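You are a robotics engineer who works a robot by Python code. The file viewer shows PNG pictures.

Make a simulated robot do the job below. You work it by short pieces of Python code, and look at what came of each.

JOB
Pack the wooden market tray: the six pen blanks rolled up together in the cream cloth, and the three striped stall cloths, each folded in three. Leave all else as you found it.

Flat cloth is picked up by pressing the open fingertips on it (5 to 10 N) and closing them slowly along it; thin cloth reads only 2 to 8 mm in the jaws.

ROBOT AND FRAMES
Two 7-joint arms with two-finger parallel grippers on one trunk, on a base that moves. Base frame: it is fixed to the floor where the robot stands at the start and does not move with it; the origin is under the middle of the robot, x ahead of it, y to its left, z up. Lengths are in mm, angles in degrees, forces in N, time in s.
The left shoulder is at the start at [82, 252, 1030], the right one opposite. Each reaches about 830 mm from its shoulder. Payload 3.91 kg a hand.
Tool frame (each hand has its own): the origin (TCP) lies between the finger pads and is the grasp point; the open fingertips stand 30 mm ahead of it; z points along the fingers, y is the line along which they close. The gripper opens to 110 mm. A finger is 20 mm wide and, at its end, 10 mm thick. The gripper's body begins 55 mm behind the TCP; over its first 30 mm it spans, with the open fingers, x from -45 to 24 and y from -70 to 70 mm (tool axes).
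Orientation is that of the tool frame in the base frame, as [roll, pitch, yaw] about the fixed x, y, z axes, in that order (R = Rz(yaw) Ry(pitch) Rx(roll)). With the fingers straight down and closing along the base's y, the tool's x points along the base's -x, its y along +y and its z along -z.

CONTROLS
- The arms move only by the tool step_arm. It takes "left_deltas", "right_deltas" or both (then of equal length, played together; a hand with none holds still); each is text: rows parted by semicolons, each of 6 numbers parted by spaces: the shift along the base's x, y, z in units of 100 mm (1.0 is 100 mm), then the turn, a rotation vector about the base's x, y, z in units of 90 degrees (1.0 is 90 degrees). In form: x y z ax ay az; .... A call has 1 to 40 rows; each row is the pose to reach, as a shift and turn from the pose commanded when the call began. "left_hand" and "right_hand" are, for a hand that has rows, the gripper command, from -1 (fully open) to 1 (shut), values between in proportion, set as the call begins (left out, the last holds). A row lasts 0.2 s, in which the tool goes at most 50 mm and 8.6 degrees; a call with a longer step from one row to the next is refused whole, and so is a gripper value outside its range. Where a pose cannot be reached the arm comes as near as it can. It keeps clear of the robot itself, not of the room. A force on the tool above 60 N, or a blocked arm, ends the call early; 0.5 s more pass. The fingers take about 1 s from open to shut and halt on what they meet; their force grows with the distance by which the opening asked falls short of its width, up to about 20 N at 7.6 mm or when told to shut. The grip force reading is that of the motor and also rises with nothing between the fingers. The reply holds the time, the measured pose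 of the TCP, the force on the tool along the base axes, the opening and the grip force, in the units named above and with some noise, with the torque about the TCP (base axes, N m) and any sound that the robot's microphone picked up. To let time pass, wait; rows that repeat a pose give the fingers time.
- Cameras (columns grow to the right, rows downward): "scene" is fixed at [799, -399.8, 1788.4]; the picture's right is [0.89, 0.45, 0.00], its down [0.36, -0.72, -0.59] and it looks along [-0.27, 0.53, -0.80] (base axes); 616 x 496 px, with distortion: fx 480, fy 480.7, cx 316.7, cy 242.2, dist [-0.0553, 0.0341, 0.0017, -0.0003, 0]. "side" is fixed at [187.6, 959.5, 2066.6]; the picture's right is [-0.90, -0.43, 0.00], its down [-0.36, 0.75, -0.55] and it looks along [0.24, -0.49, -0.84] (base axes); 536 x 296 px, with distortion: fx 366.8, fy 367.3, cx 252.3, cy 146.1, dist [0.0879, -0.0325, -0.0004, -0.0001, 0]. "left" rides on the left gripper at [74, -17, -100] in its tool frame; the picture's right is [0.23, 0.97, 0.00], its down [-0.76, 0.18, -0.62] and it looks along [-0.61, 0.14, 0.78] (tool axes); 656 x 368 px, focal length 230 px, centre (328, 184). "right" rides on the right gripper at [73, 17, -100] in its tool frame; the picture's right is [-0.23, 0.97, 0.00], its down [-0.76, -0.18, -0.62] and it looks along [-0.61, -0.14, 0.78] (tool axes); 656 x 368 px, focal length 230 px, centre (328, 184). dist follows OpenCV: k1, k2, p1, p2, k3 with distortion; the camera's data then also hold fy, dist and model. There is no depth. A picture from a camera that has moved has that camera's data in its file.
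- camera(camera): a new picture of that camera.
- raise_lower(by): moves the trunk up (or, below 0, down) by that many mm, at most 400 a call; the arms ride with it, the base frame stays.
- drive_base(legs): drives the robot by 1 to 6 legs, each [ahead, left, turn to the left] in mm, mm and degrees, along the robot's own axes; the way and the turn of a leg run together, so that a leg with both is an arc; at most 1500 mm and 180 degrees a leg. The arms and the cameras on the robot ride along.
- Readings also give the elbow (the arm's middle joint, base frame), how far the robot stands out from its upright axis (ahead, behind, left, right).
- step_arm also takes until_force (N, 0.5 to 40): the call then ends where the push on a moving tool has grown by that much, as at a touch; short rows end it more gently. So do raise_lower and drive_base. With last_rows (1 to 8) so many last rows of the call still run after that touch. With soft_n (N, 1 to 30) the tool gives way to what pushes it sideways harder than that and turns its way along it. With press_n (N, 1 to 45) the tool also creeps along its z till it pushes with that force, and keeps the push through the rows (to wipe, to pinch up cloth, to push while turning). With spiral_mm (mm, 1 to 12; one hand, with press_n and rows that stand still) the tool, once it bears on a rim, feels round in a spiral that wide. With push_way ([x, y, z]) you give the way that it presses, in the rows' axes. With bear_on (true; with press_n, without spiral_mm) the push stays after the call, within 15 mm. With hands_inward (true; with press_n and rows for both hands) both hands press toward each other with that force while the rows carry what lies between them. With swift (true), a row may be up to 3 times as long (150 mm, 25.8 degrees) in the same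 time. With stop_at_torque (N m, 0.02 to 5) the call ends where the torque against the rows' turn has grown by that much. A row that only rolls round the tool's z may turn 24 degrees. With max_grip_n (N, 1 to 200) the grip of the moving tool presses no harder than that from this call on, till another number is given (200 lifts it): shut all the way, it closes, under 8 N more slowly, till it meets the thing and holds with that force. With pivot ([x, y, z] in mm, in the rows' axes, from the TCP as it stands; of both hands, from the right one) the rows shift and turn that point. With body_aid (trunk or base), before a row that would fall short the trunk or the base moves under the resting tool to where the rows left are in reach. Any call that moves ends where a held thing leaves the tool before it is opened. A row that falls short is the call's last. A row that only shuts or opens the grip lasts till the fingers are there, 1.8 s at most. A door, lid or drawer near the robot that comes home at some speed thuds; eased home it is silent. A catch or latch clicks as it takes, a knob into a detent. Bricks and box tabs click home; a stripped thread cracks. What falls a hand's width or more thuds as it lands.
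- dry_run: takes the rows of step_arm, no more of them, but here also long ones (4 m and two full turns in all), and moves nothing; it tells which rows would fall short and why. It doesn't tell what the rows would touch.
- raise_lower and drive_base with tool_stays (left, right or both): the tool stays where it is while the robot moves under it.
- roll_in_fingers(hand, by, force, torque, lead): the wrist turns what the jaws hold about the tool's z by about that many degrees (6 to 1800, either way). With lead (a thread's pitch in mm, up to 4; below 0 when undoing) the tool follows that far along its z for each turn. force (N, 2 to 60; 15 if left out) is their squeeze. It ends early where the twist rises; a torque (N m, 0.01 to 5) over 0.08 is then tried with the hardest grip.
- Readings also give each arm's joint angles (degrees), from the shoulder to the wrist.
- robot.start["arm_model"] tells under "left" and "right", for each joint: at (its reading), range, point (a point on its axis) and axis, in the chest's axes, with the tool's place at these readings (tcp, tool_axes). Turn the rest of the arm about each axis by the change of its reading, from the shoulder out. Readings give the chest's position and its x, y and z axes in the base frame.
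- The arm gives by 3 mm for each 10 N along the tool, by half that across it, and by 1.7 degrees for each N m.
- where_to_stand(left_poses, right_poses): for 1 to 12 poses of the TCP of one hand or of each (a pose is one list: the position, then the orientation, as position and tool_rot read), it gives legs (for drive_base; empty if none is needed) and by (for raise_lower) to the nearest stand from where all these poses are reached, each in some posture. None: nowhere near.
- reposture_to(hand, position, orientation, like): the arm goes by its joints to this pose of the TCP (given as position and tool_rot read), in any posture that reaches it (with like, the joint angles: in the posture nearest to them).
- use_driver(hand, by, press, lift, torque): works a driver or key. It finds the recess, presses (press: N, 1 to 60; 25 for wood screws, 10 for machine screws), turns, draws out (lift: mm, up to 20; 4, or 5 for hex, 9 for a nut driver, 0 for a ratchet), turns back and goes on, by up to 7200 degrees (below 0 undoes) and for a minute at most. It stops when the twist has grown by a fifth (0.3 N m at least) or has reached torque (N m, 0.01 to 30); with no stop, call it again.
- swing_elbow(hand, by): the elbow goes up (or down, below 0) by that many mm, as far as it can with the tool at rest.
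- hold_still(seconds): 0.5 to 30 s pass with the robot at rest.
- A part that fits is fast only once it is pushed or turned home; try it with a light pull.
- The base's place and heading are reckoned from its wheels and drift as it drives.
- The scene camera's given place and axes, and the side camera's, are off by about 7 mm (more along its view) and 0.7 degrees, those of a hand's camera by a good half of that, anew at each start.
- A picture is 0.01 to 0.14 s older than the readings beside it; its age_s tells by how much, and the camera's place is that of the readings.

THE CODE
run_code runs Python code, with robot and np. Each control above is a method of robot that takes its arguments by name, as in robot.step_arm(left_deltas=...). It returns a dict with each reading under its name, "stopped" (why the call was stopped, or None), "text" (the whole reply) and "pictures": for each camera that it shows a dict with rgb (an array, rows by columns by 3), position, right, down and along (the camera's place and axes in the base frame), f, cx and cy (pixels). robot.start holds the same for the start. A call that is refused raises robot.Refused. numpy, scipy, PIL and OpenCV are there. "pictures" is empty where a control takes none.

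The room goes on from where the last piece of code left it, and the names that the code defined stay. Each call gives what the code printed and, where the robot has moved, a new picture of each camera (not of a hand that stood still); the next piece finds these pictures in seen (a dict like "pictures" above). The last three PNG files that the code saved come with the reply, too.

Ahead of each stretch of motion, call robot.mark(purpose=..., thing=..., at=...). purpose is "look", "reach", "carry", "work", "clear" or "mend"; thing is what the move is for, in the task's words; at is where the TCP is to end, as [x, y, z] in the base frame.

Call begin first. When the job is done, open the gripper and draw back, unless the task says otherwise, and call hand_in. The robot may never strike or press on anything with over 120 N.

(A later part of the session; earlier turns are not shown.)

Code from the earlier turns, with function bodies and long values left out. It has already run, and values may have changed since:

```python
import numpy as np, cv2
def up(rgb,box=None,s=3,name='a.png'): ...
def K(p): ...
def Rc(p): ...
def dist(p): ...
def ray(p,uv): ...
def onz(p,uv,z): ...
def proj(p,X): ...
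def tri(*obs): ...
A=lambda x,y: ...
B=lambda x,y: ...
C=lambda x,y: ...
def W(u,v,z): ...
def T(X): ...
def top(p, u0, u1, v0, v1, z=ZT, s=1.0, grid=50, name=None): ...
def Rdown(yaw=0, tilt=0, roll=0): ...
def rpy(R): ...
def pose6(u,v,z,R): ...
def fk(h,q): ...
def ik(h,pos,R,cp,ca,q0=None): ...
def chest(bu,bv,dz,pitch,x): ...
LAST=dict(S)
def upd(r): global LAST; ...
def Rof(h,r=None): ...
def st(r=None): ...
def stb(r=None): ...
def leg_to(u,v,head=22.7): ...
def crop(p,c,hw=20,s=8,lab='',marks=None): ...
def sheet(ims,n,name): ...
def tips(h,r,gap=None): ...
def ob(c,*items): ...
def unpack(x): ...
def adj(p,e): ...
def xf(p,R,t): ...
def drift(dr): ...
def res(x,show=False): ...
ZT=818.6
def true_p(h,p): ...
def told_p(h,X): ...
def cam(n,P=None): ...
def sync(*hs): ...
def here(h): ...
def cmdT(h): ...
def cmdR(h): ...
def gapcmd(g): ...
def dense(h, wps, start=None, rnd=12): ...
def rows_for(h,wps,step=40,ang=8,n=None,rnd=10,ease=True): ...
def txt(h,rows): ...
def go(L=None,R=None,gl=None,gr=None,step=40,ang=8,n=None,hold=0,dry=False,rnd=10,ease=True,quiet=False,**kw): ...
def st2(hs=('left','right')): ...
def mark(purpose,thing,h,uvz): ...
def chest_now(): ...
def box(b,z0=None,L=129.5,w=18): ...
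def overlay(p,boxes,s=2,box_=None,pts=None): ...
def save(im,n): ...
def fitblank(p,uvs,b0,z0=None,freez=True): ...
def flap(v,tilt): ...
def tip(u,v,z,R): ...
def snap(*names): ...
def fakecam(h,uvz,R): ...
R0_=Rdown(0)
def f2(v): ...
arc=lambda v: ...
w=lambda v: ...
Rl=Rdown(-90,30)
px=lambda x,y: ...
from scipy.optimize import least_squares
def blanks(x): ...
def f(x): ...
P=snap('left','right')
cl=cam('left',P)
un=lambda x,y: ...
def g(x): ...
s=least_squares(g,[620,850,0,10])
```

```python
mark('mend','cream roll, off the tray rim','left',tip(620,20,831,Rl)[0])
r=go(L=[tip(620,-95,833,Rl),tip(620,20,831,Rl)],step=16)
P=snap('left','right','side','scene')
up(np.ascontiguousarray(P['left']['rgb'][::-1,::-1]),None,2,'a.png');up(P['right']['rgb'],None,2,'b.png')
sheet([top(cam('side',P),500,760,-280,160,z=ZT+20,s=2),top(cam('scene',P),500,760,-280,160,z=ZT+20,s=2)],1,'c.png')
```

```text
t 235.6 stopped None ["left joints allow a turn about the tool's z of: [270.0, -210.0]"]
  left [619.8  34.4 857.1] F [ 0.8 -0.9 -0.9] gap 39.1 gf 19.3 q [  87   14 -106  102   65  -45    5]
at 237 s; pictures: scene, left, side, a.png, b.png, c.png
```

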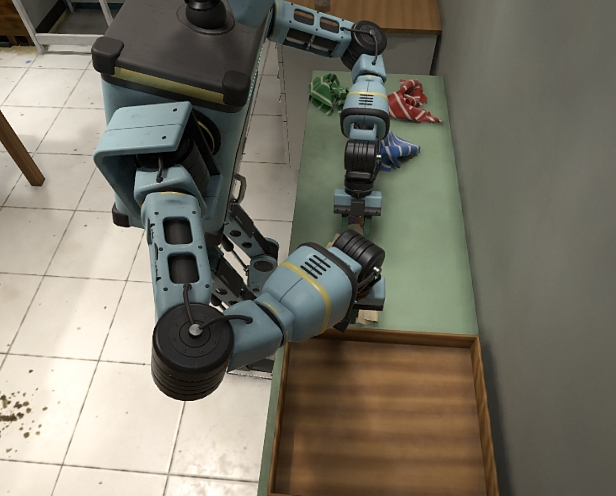

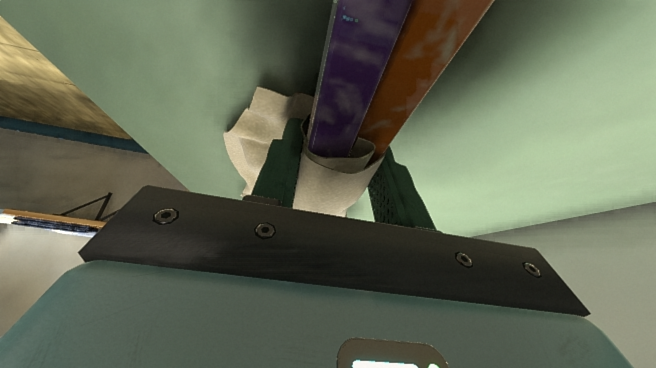

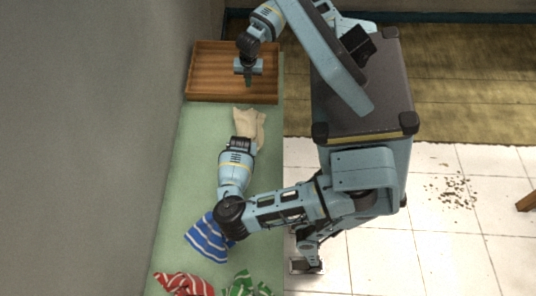

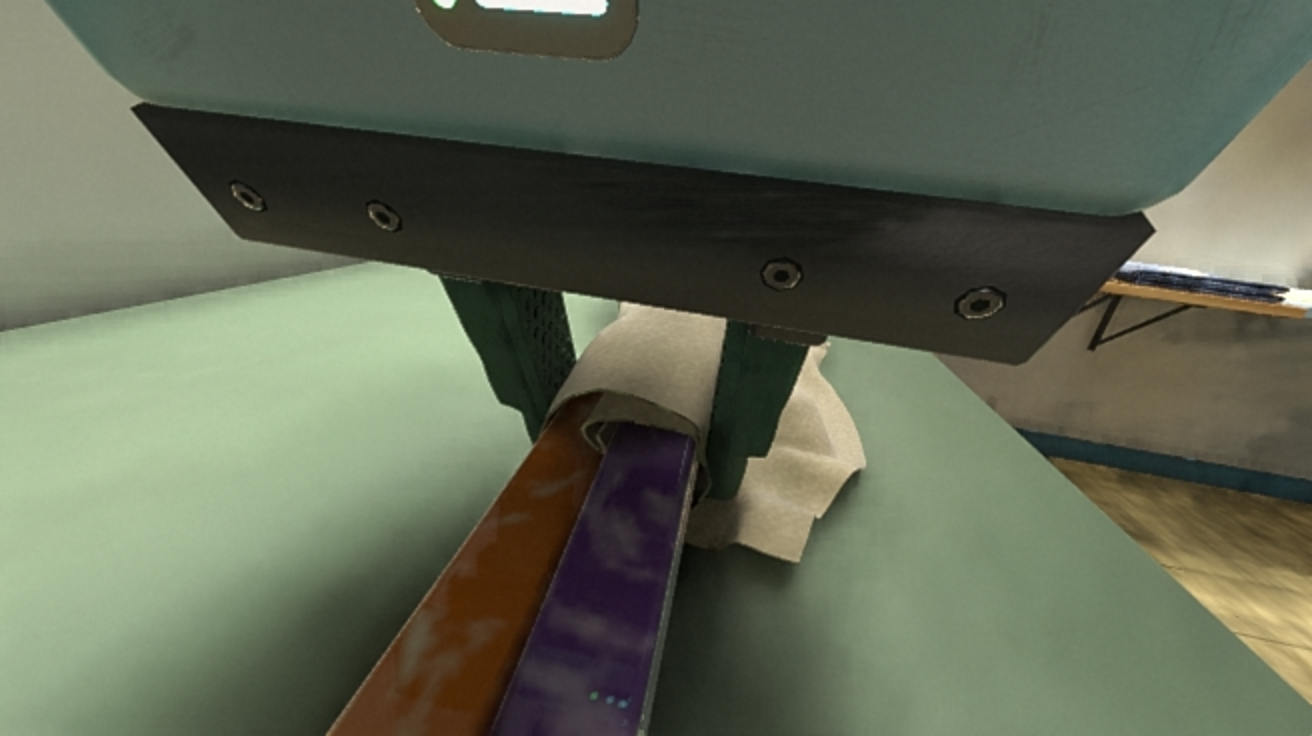

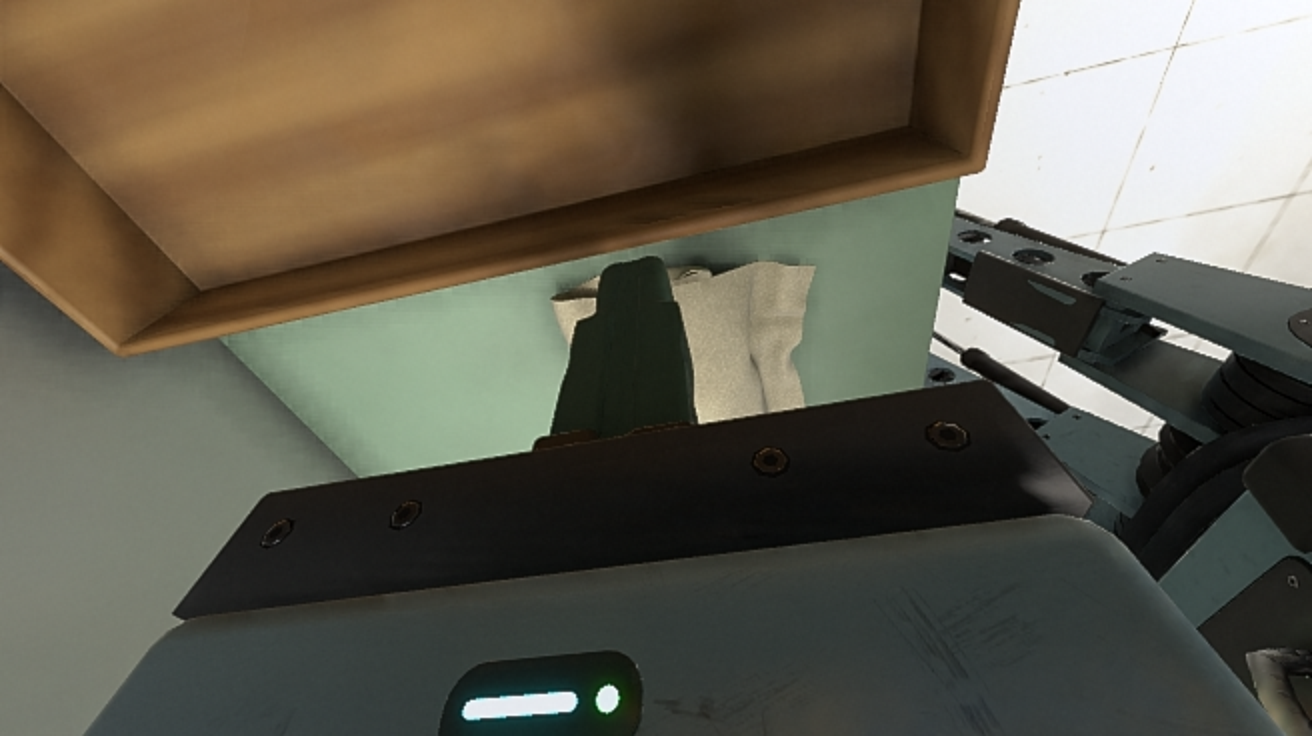

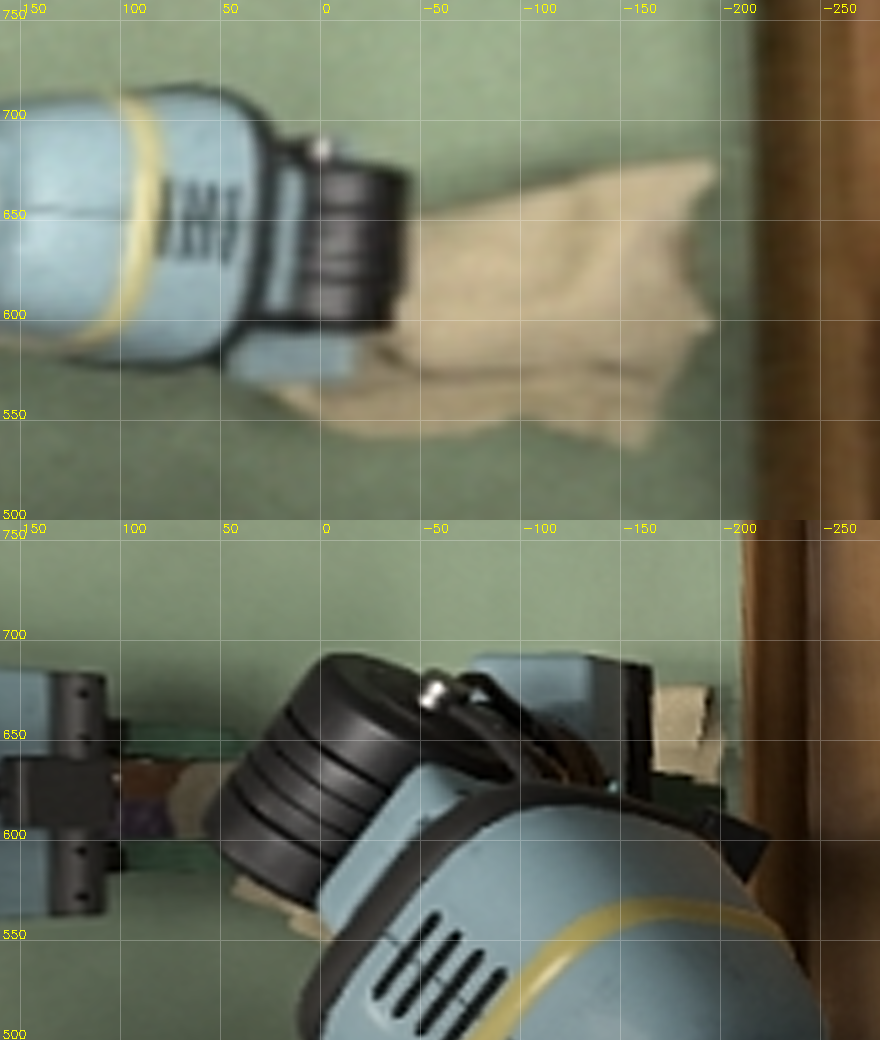

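```python
mark('mend','pen blanks sticking out of the cream roll','left',tip(620,150,850,Rl)[0])
r=go(L=[tip(620,20,833,Rl)],gl=72,n=2,quiet=True)
r=go(L=[tip(620,40,848,Rl),tip(620,150,850,Rl)],step=35)
P=snap('left','right','side','scene')
up(np.ascontiguousarray(P['left']['rgb'][::-1,::-1]),(170,90,490,300),4,'a.png')
sheet([top(cam('side',P),500,760,-240,200,z=ZT+20,s=2),top(cam('scene',P),500,760,-240,200,z=ZT+20,s=2)],1,'c.png')
```

```text
t 240.1 stopped None ["left joints allow a turn about the tool's z of: [210.0, -190.0]"]
  left [619.4 164.5 875.4] F [ 0.5 -0.1  0.3] gap 72.0 gf 0.1 q [  91   37 -109  117   69  -42   -5]
at 240 s; pictures: scene, left, side, a.png, c.png
```

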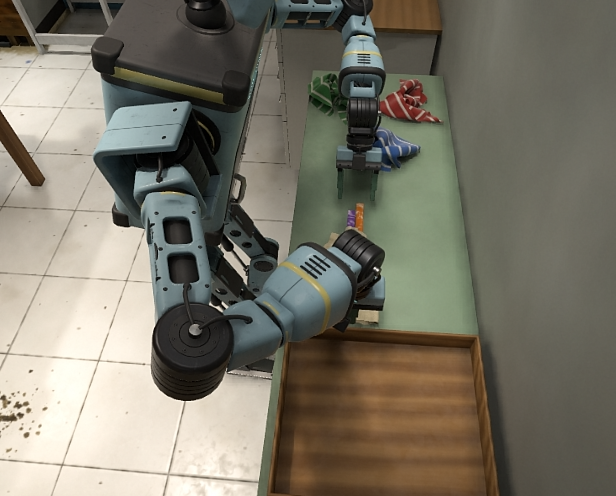

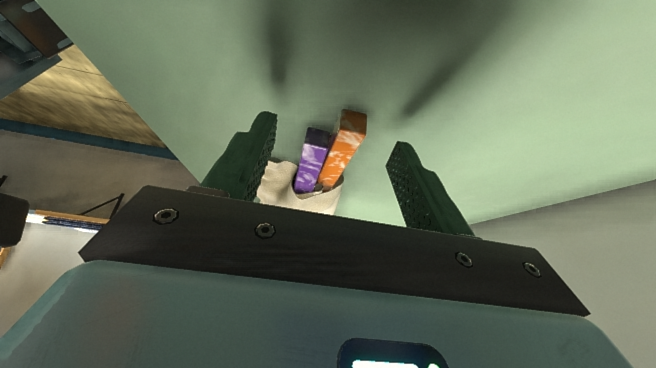

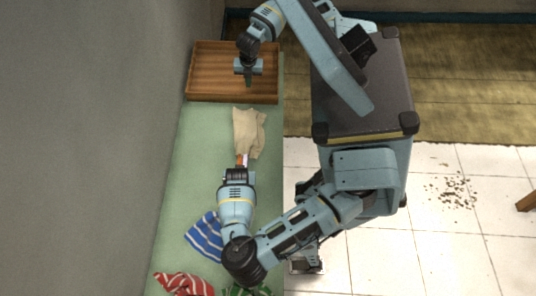

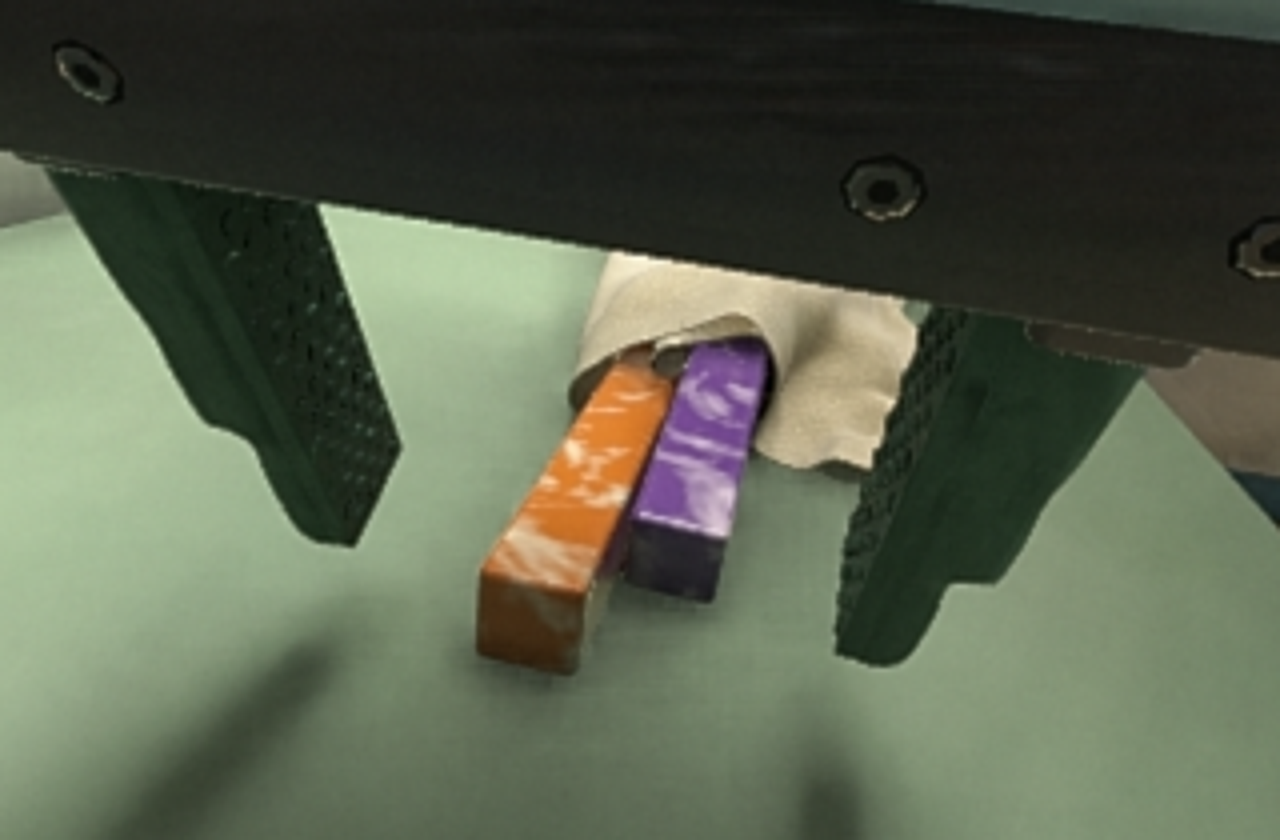

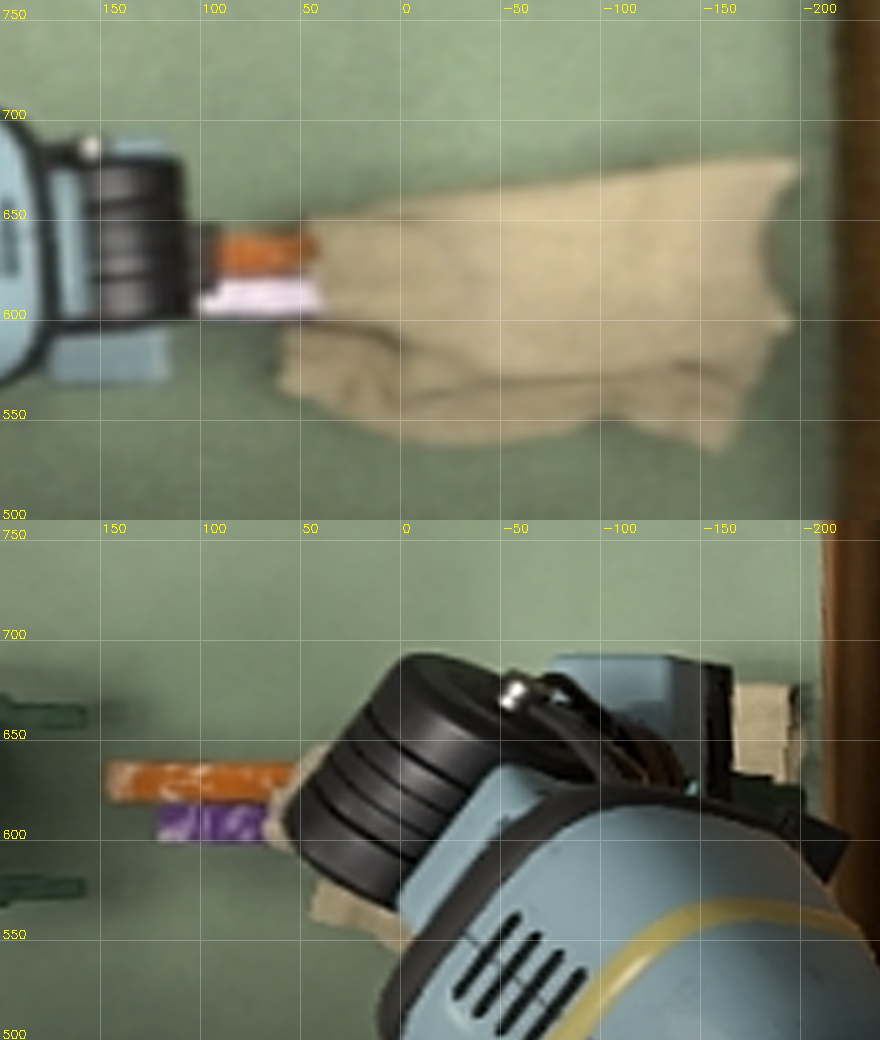

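```python
cl=cam('left',P);csn=cam('scene',P)
q4=lambda x,y:(656-(170+x/4),368-(90+y/4))
def fit1(obs_end,obs_side,x0,w=18.5):
    def f(x):
        o,ax,sd,n=blanks(x[:4])
        pts=[o+w/2*sd,o-w/2*sd,o+w/2*sd+w*n,o-w/2*sd+w*n,o+w/2*sd+w*n+ax*x[4],o-w/2*sd+w*n+ax*x[5]]
        return (proj(cl,np.array([W(*p) for p in pts]))-np.array([q4(*q) for q in obs_end+obs_side])).ravel()
    s=least_squares(f,x0);return s.x.round(1),np.abs(s.fun).max().round(2)
print('orange',fit1([(477,654),(575,674),(482,570),(585,592)],[(612,368),(675,382)],[630,146,0,0,80,80]))
print('purple',fit1([(624,586),(712,602),(632,520),(725,538)],[(695,346),(765,342)],[610,121,0,10,60,60]))
for q,z in [((752,445),ZT+2),((575,408),ZT+6),((870,475),ZT+3)]: print(T(onz(cl,q4(*q),z)).round(1))
im=np.ascontiguousarray(P['left']['rgb'][::-1,::-1])[145:215,300:380].astype(float)
up((255*(im/255)**0.7).astype(np.uint8),None,14,'a.png')
up(P['right']['rgb'],(260,110,430,220),7,'b.png')
```

```text
orange (array([632.5, 142.4,  -0.9,   2.3,  90.9,  88.1]), np.float64(1.0))
purple (array([611.9, 113.1,  -1. ,  12.5,  64.9,  72.1]), np.float64(1.07))
[601.2  40.2 820.6]
[649.4  46.1 824.6]
[570.2  47.3 821.6]
at 240 s; pictures: a.png, b.png
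```

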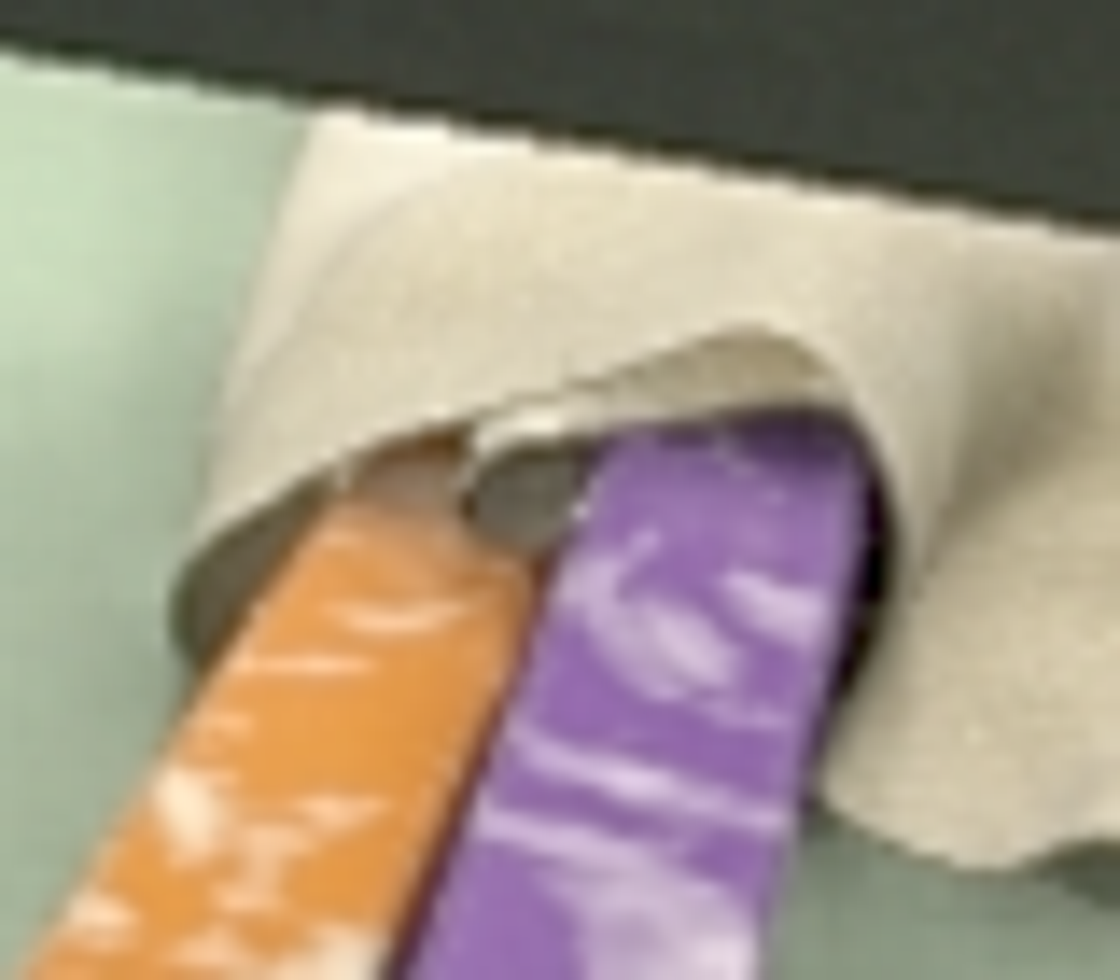

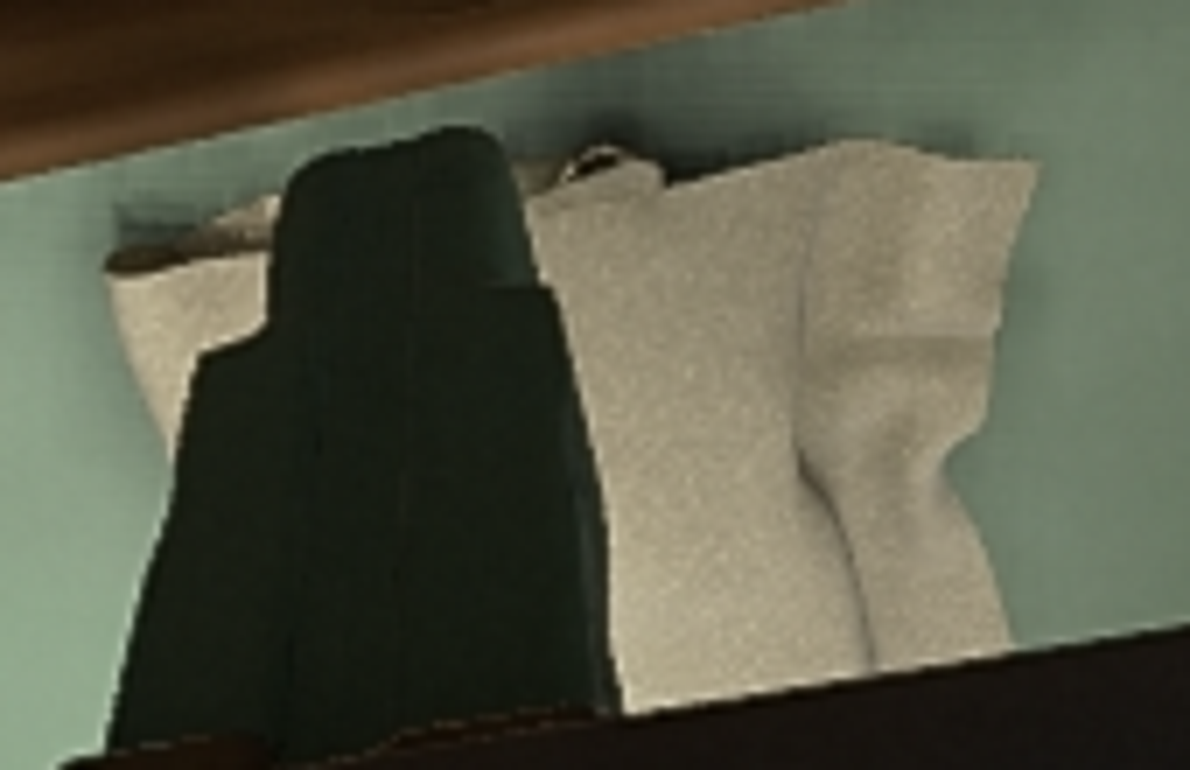

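```python
mark('mend','orange pen blank','left',tip(632.5,132,827,Rl)[0])
r=go(L=[tip(632.5,134,846,Rl),tip(632.5,132,827,Rl)],gl=34,n=5,quiet=True)
r=go(L=[],gl=0,n=3,max_grip_n=20)
P=snap('left');up(np.ascontiguousarray(P['left']['rgb'][::-1,::-1]),(170,90,490,300),4,'a.png')
```

```text
t 242.5 stopped None ["left joints allow a turn about the tool's z of: [220.0, -230.0]"]
  left [632.4 146.9 852.8] F [0.2 0.1 0.4] gap 18.3 gf 19.9 q [  89   33 -109  111   69  -40   -7]
at 243 s; pictures: scene, left, side, a.png
```

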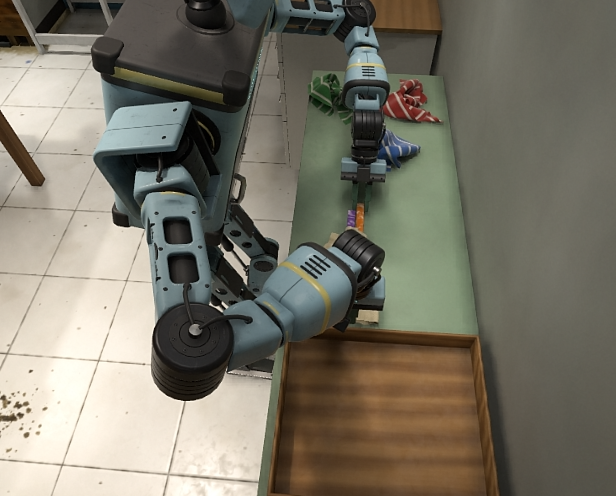

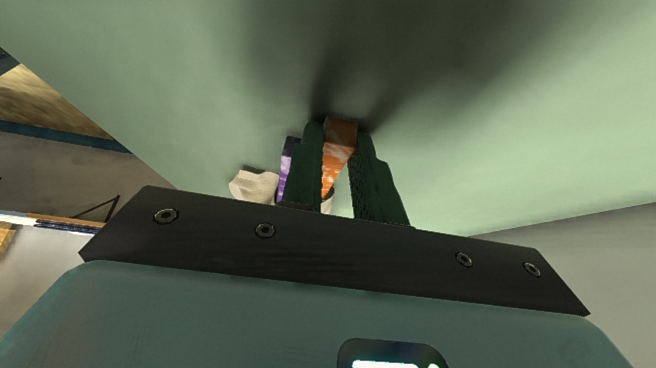

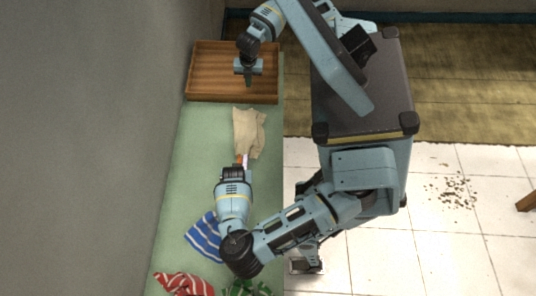

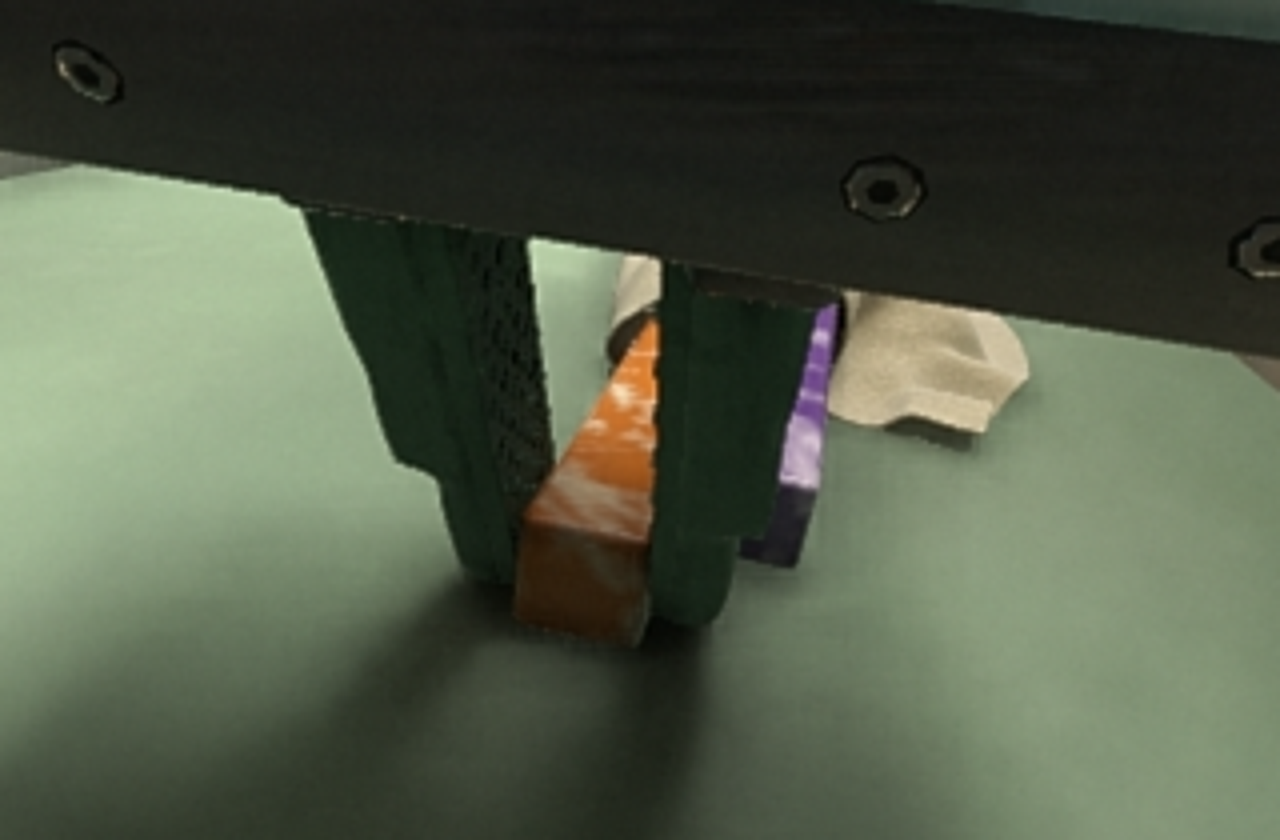

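```python
R43=Rdown(-90,43)
mark('mend','orange pen blank','left',tip(632,102,831,R43)[0])
r=go(L=[tip(632.5,134,831,R43)],n=3,quiet=True)
r=go(L=[tip(632,102,831,R43)],n=5,until_force=4)
P=snap('left','side','scene','right');up(np.ascontiguousarray(P['left']['rgb'][::-1,::-1]),(170,90,490,300),4,'a.png')
sheet([top(cam('side',P),500,760,-240,200,z=ZT+20,s=2),top(cam('scene',P),500,760,-240,200,z=ZT+20,s=2)],1,'c.png')
```

```text
t 245.5 stopped None ["left joints allow a turn about the tool's z of: [320.0, -200.0]"]
  left [631.7 122.1 853.2] F [0.  0.3 0.3] gap 18.3 gf 20.0 q [  84   34 -107  109   73  -27  -15]
at 246 s; pictures: scene, left, side, a.png, c.png
```

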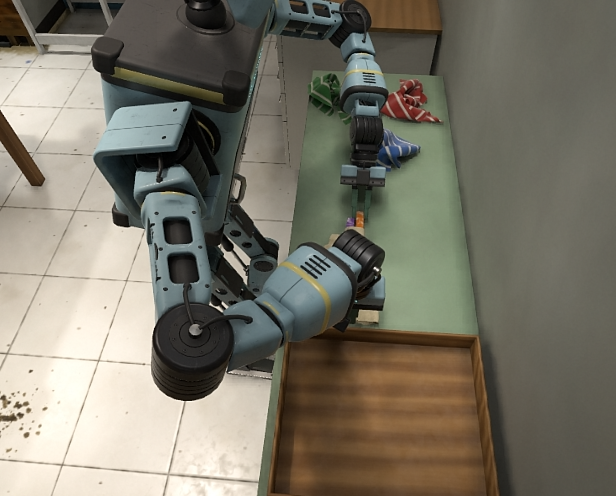

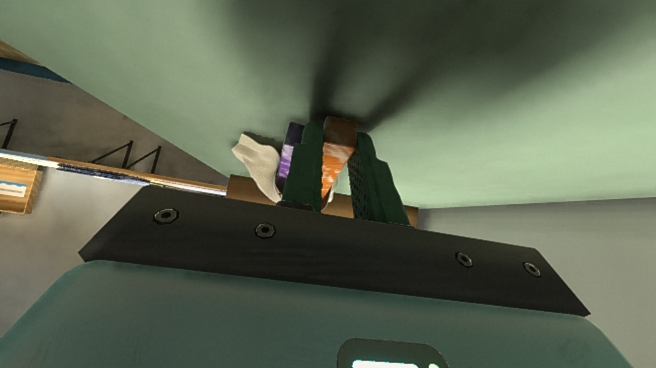

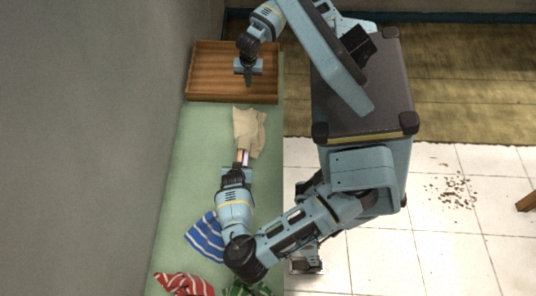

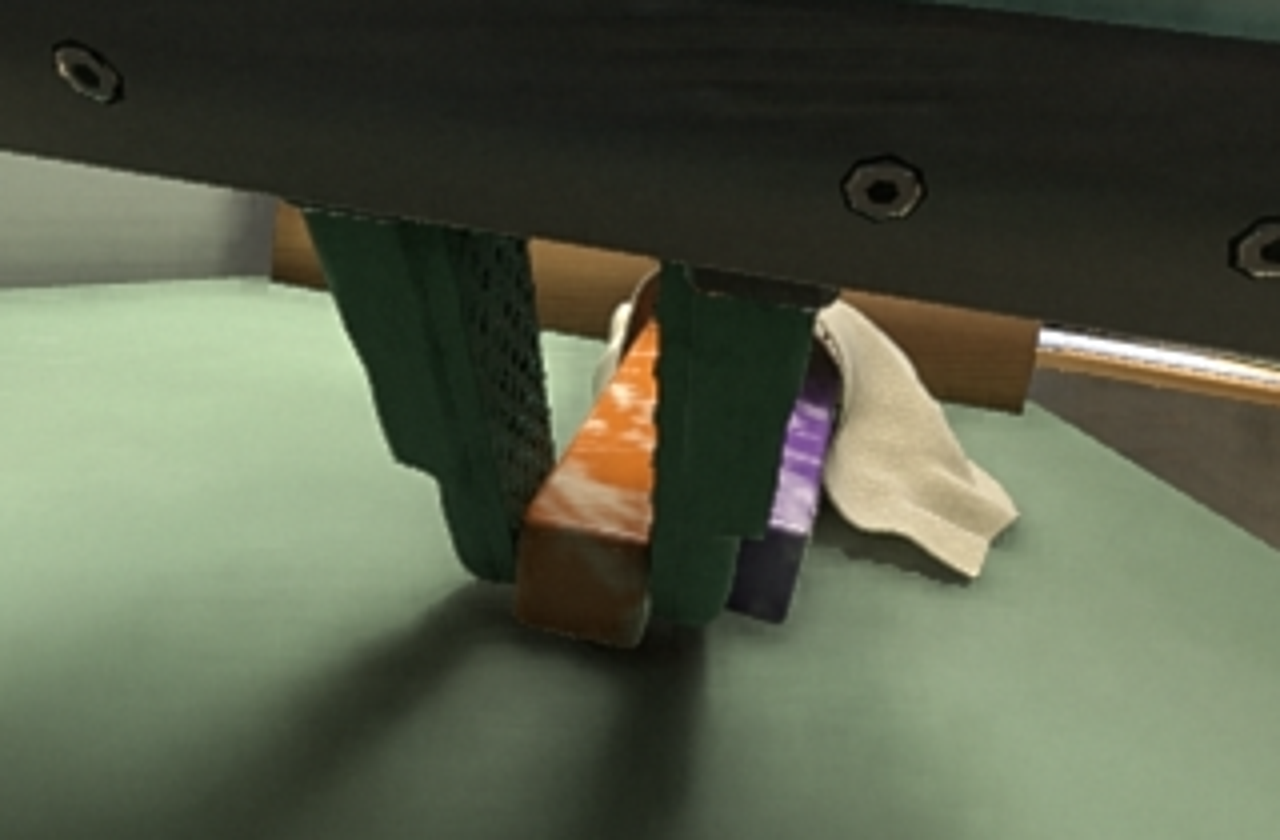

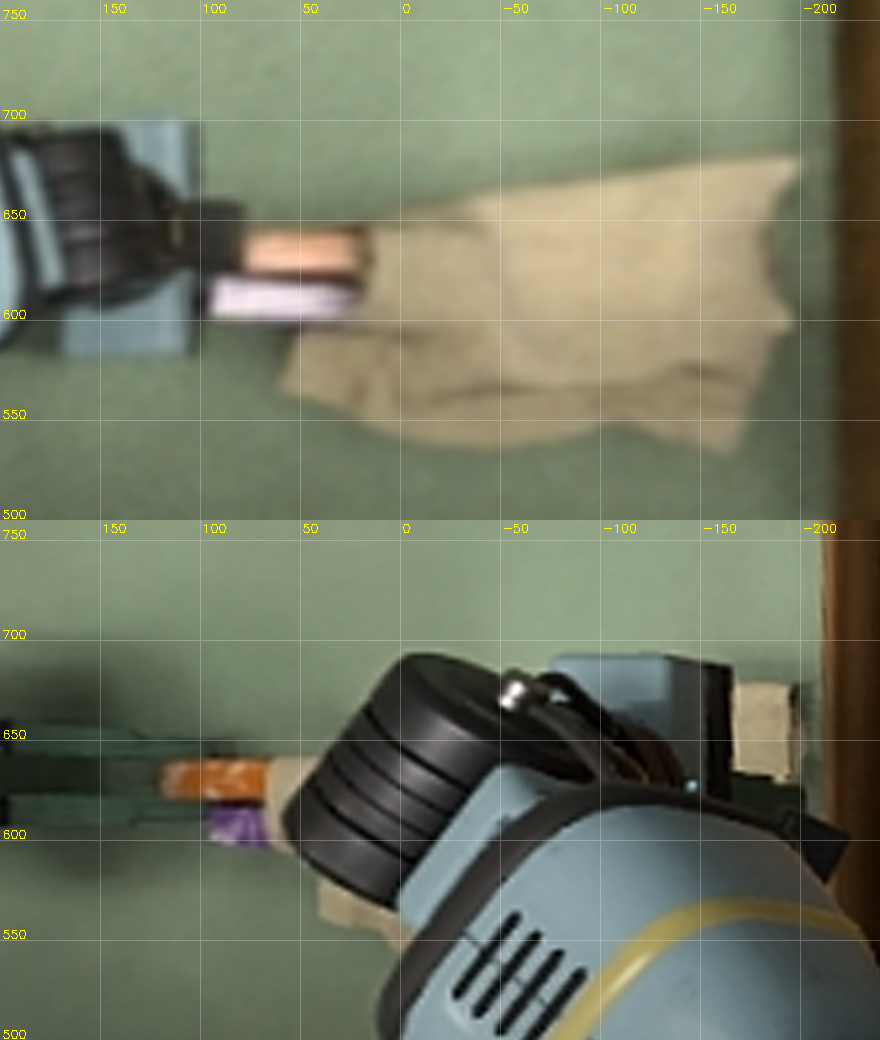

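```python
R35=Rdown(-90,35);R50=Rdown(-90,50)
mark('mend','pen blanks sticking out of the cream roll','left',tip(621,66,843,R50)[0])
r=go(L=[tip(632,106,829,R43)],gl=27,n=2,quiet=True)
r=go(L=[tip(632,130,829,R35),tip(621,134,827,R35)],n=3,quiet=True)
r=go(L=[tip(620.5,126,827,R35)],gl=6,n=2)
P=snap('left');up(np.ascontiguousarray(P['left']['rgb'][::-1,::-1]),(170,90,490,300),4,'a.png')
```

```text
t 248.4 stopped None ["left joints allow a turn about the tool's z of: [250.0, -230.0]"]
  left [620.2 143.  852. ] F [0.2 0.4 0.2] gap 6.3 gf 0.1 q [  87   34 -109  113   67  -35   -7]
at 248 s; pictures: scene, left, side, a.png
```

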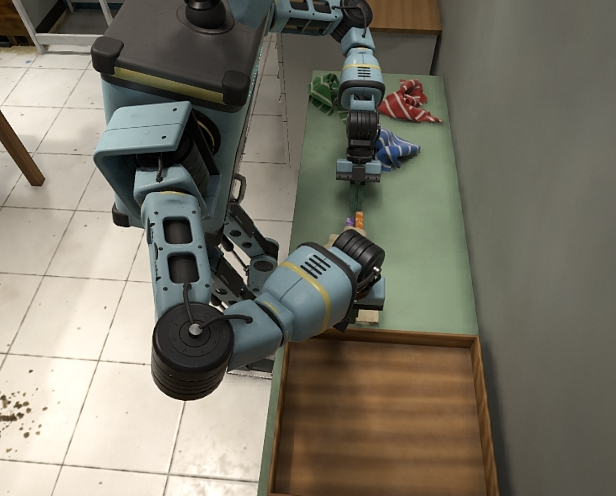

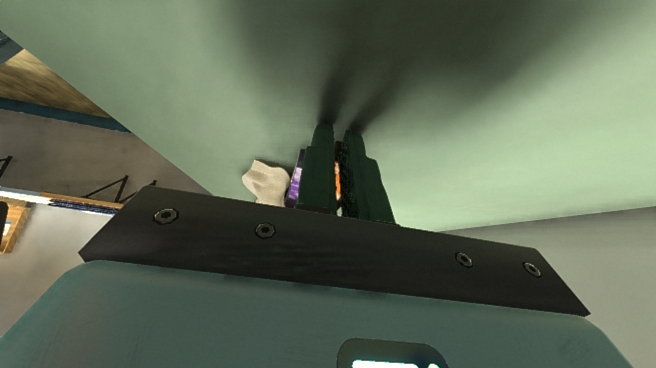

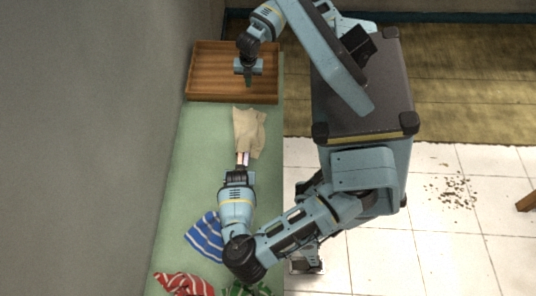

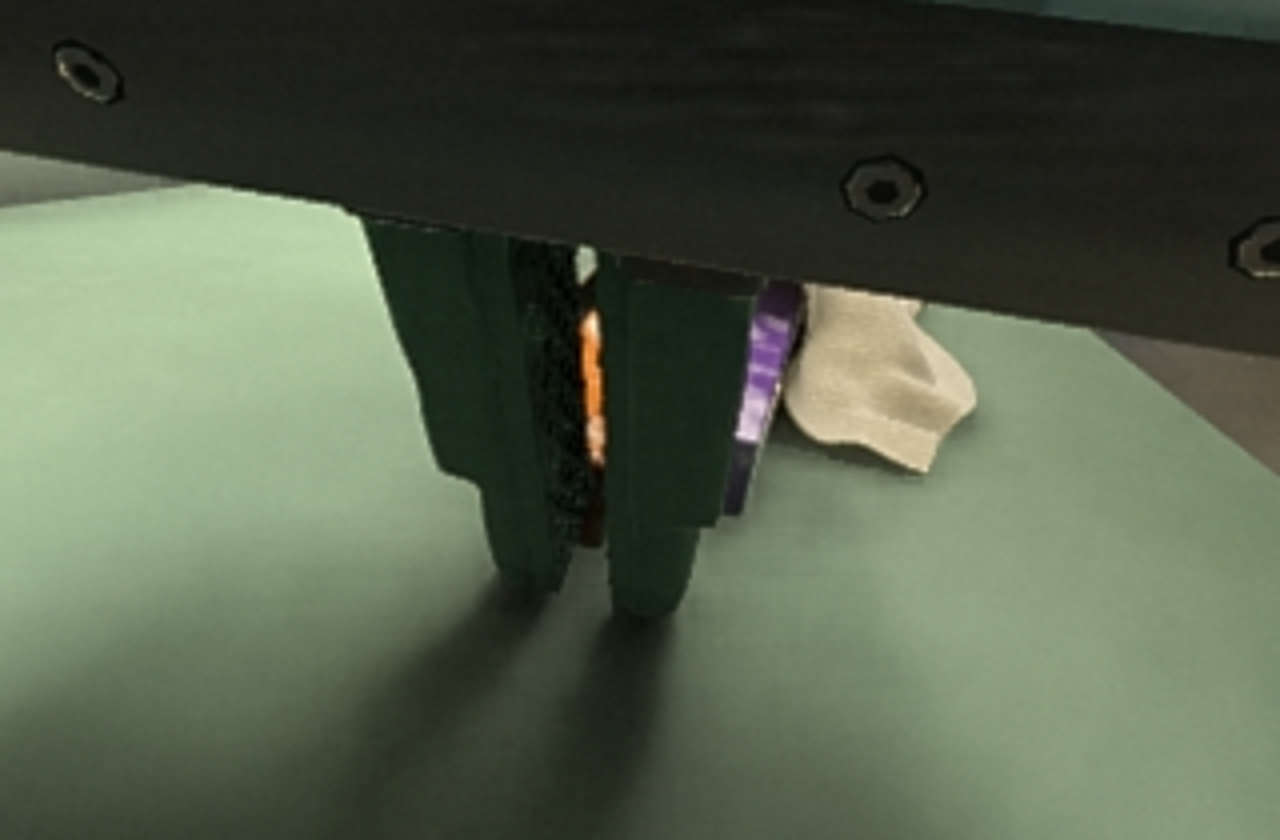

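```python
r=go(L=[tip(620.5,97,827,R35),tip(621,76,841,Rdown(-90,40)),tip(621,62,843,R50)],step=10,rnd=4,until_force=4)
P=snap('left','side','scene','right');up(np.ascontiguousarray(P['left']['rgb'][::-1,::-1]),(170,90,490,300),4,'a.png')
sheet([top(cam('side',P),500,760,-240,200,z=ZT+35,s=2),top(cam('scene',P),500,760,-240,200,z=ZT+35,s=2)],1,'c.png')
```

```text
t 251.4 stopped None ["left joints allow a turn about the tool's z of: [320.0, -230.0]"]
  left [621.5  85.3 862.5] F [0.2 0.7 0.4] gap 6.3 gf 0.1 q [  82   31 -106  108   70  -21  -12]
at 252 s; pictures: scene, left, side, a.png, c.png
```

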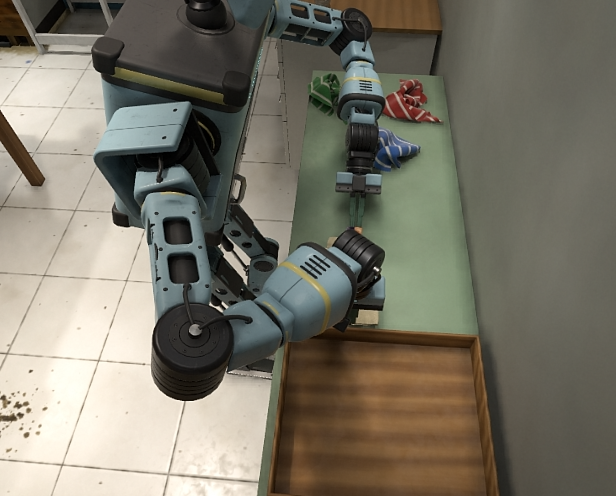

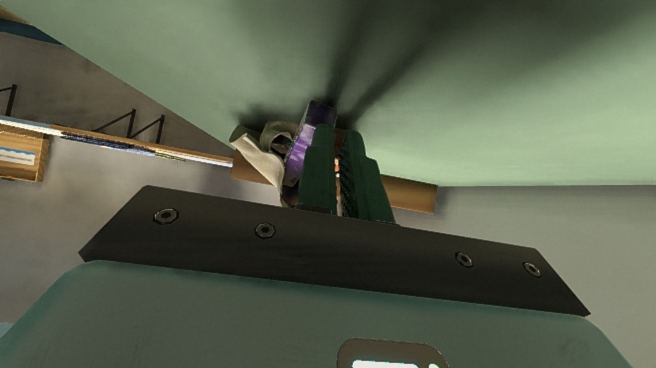

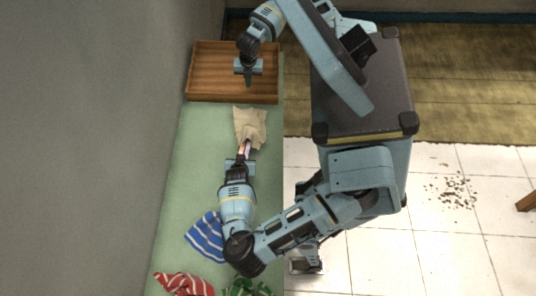

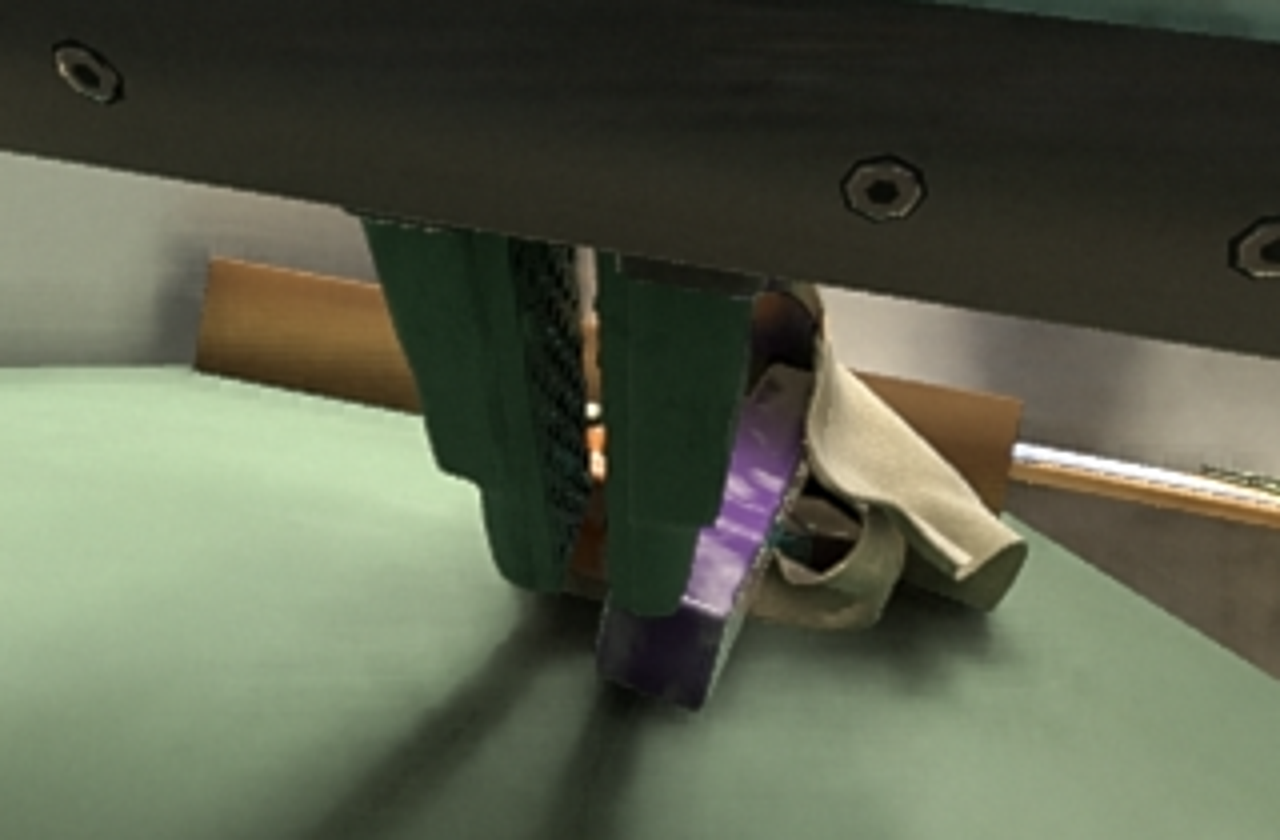

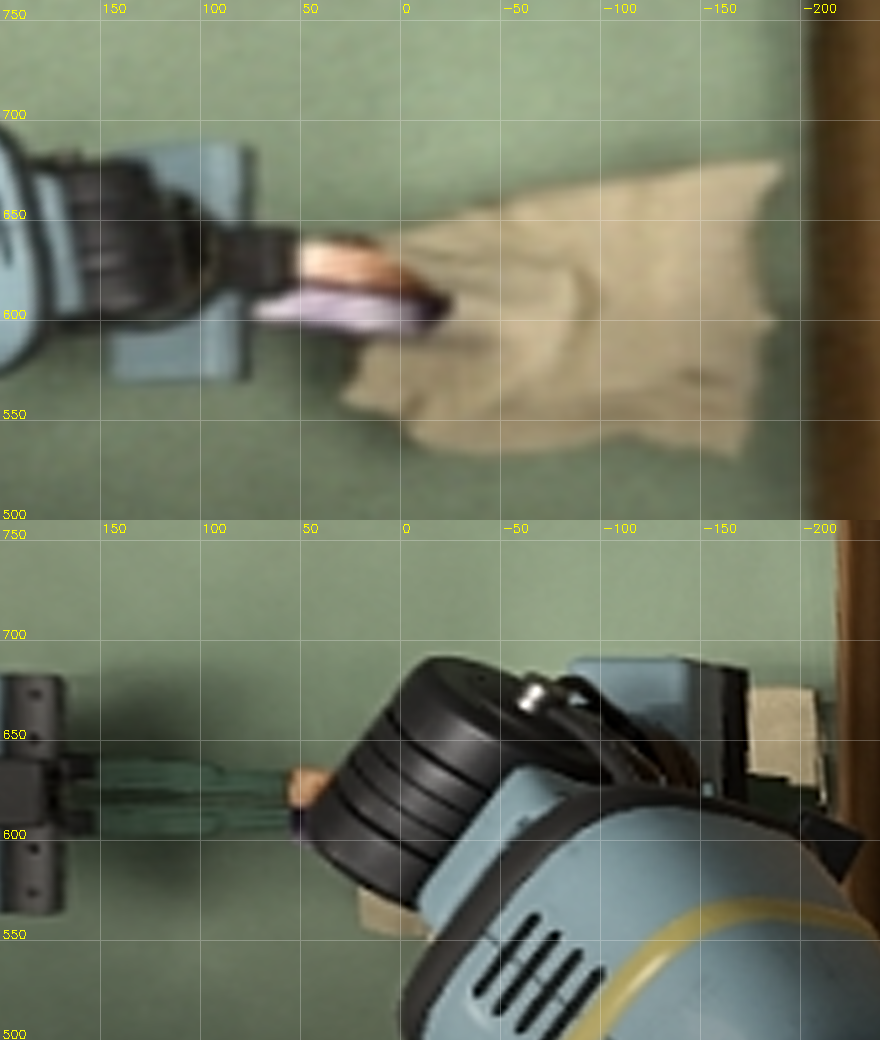

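```python
Lw=[tip(621,95,850,Rdown(-90,42)),((605,95,930),Rdown(-45,15)),((590,55,950),R0_)]
Rw=[((590,-160,955),R0_)]
go(L=Lw,R=Rw,dry=True)
mark('mend','cream cloth, outer flap corners','left',(590,55,950))
r=go(L=Lw,R=Rw,gl=32,gr=32)
P=snap()
up(P['left']['rgb'],(100,0,560,280),3,'a.png');up(P['right']['rgb'],(100,0,560,280),3,'b.png')
sheet([top(cam(n,P),480,740,-240,140,z=ZT+15,s=2) for n in('side','scene','left','right')],2,'c.png')
```

```text
dry 15 every row is in reach
t 255.1 stopped None ["left joints allow a turn about the tool's z of: [270.0, -80.0]", "right joints allow a turn about the tool's z of: [100.0, -240.0]"]
  left [589.2  55.3 950.6] F [0.4 0.4 0.5] gap 32.3 gf 0.1 q [ 84   4 -86 106  70 -98 100]
  right [ 590.2 -160.2  955.1] F [0.2 0.1 0.2] gap 31.9 gf 0.1 q [ 108   66 -112  135   77  -76   70]
at 255 s; pictures: scene, right, left, side, a.png, b.png, c.png
```

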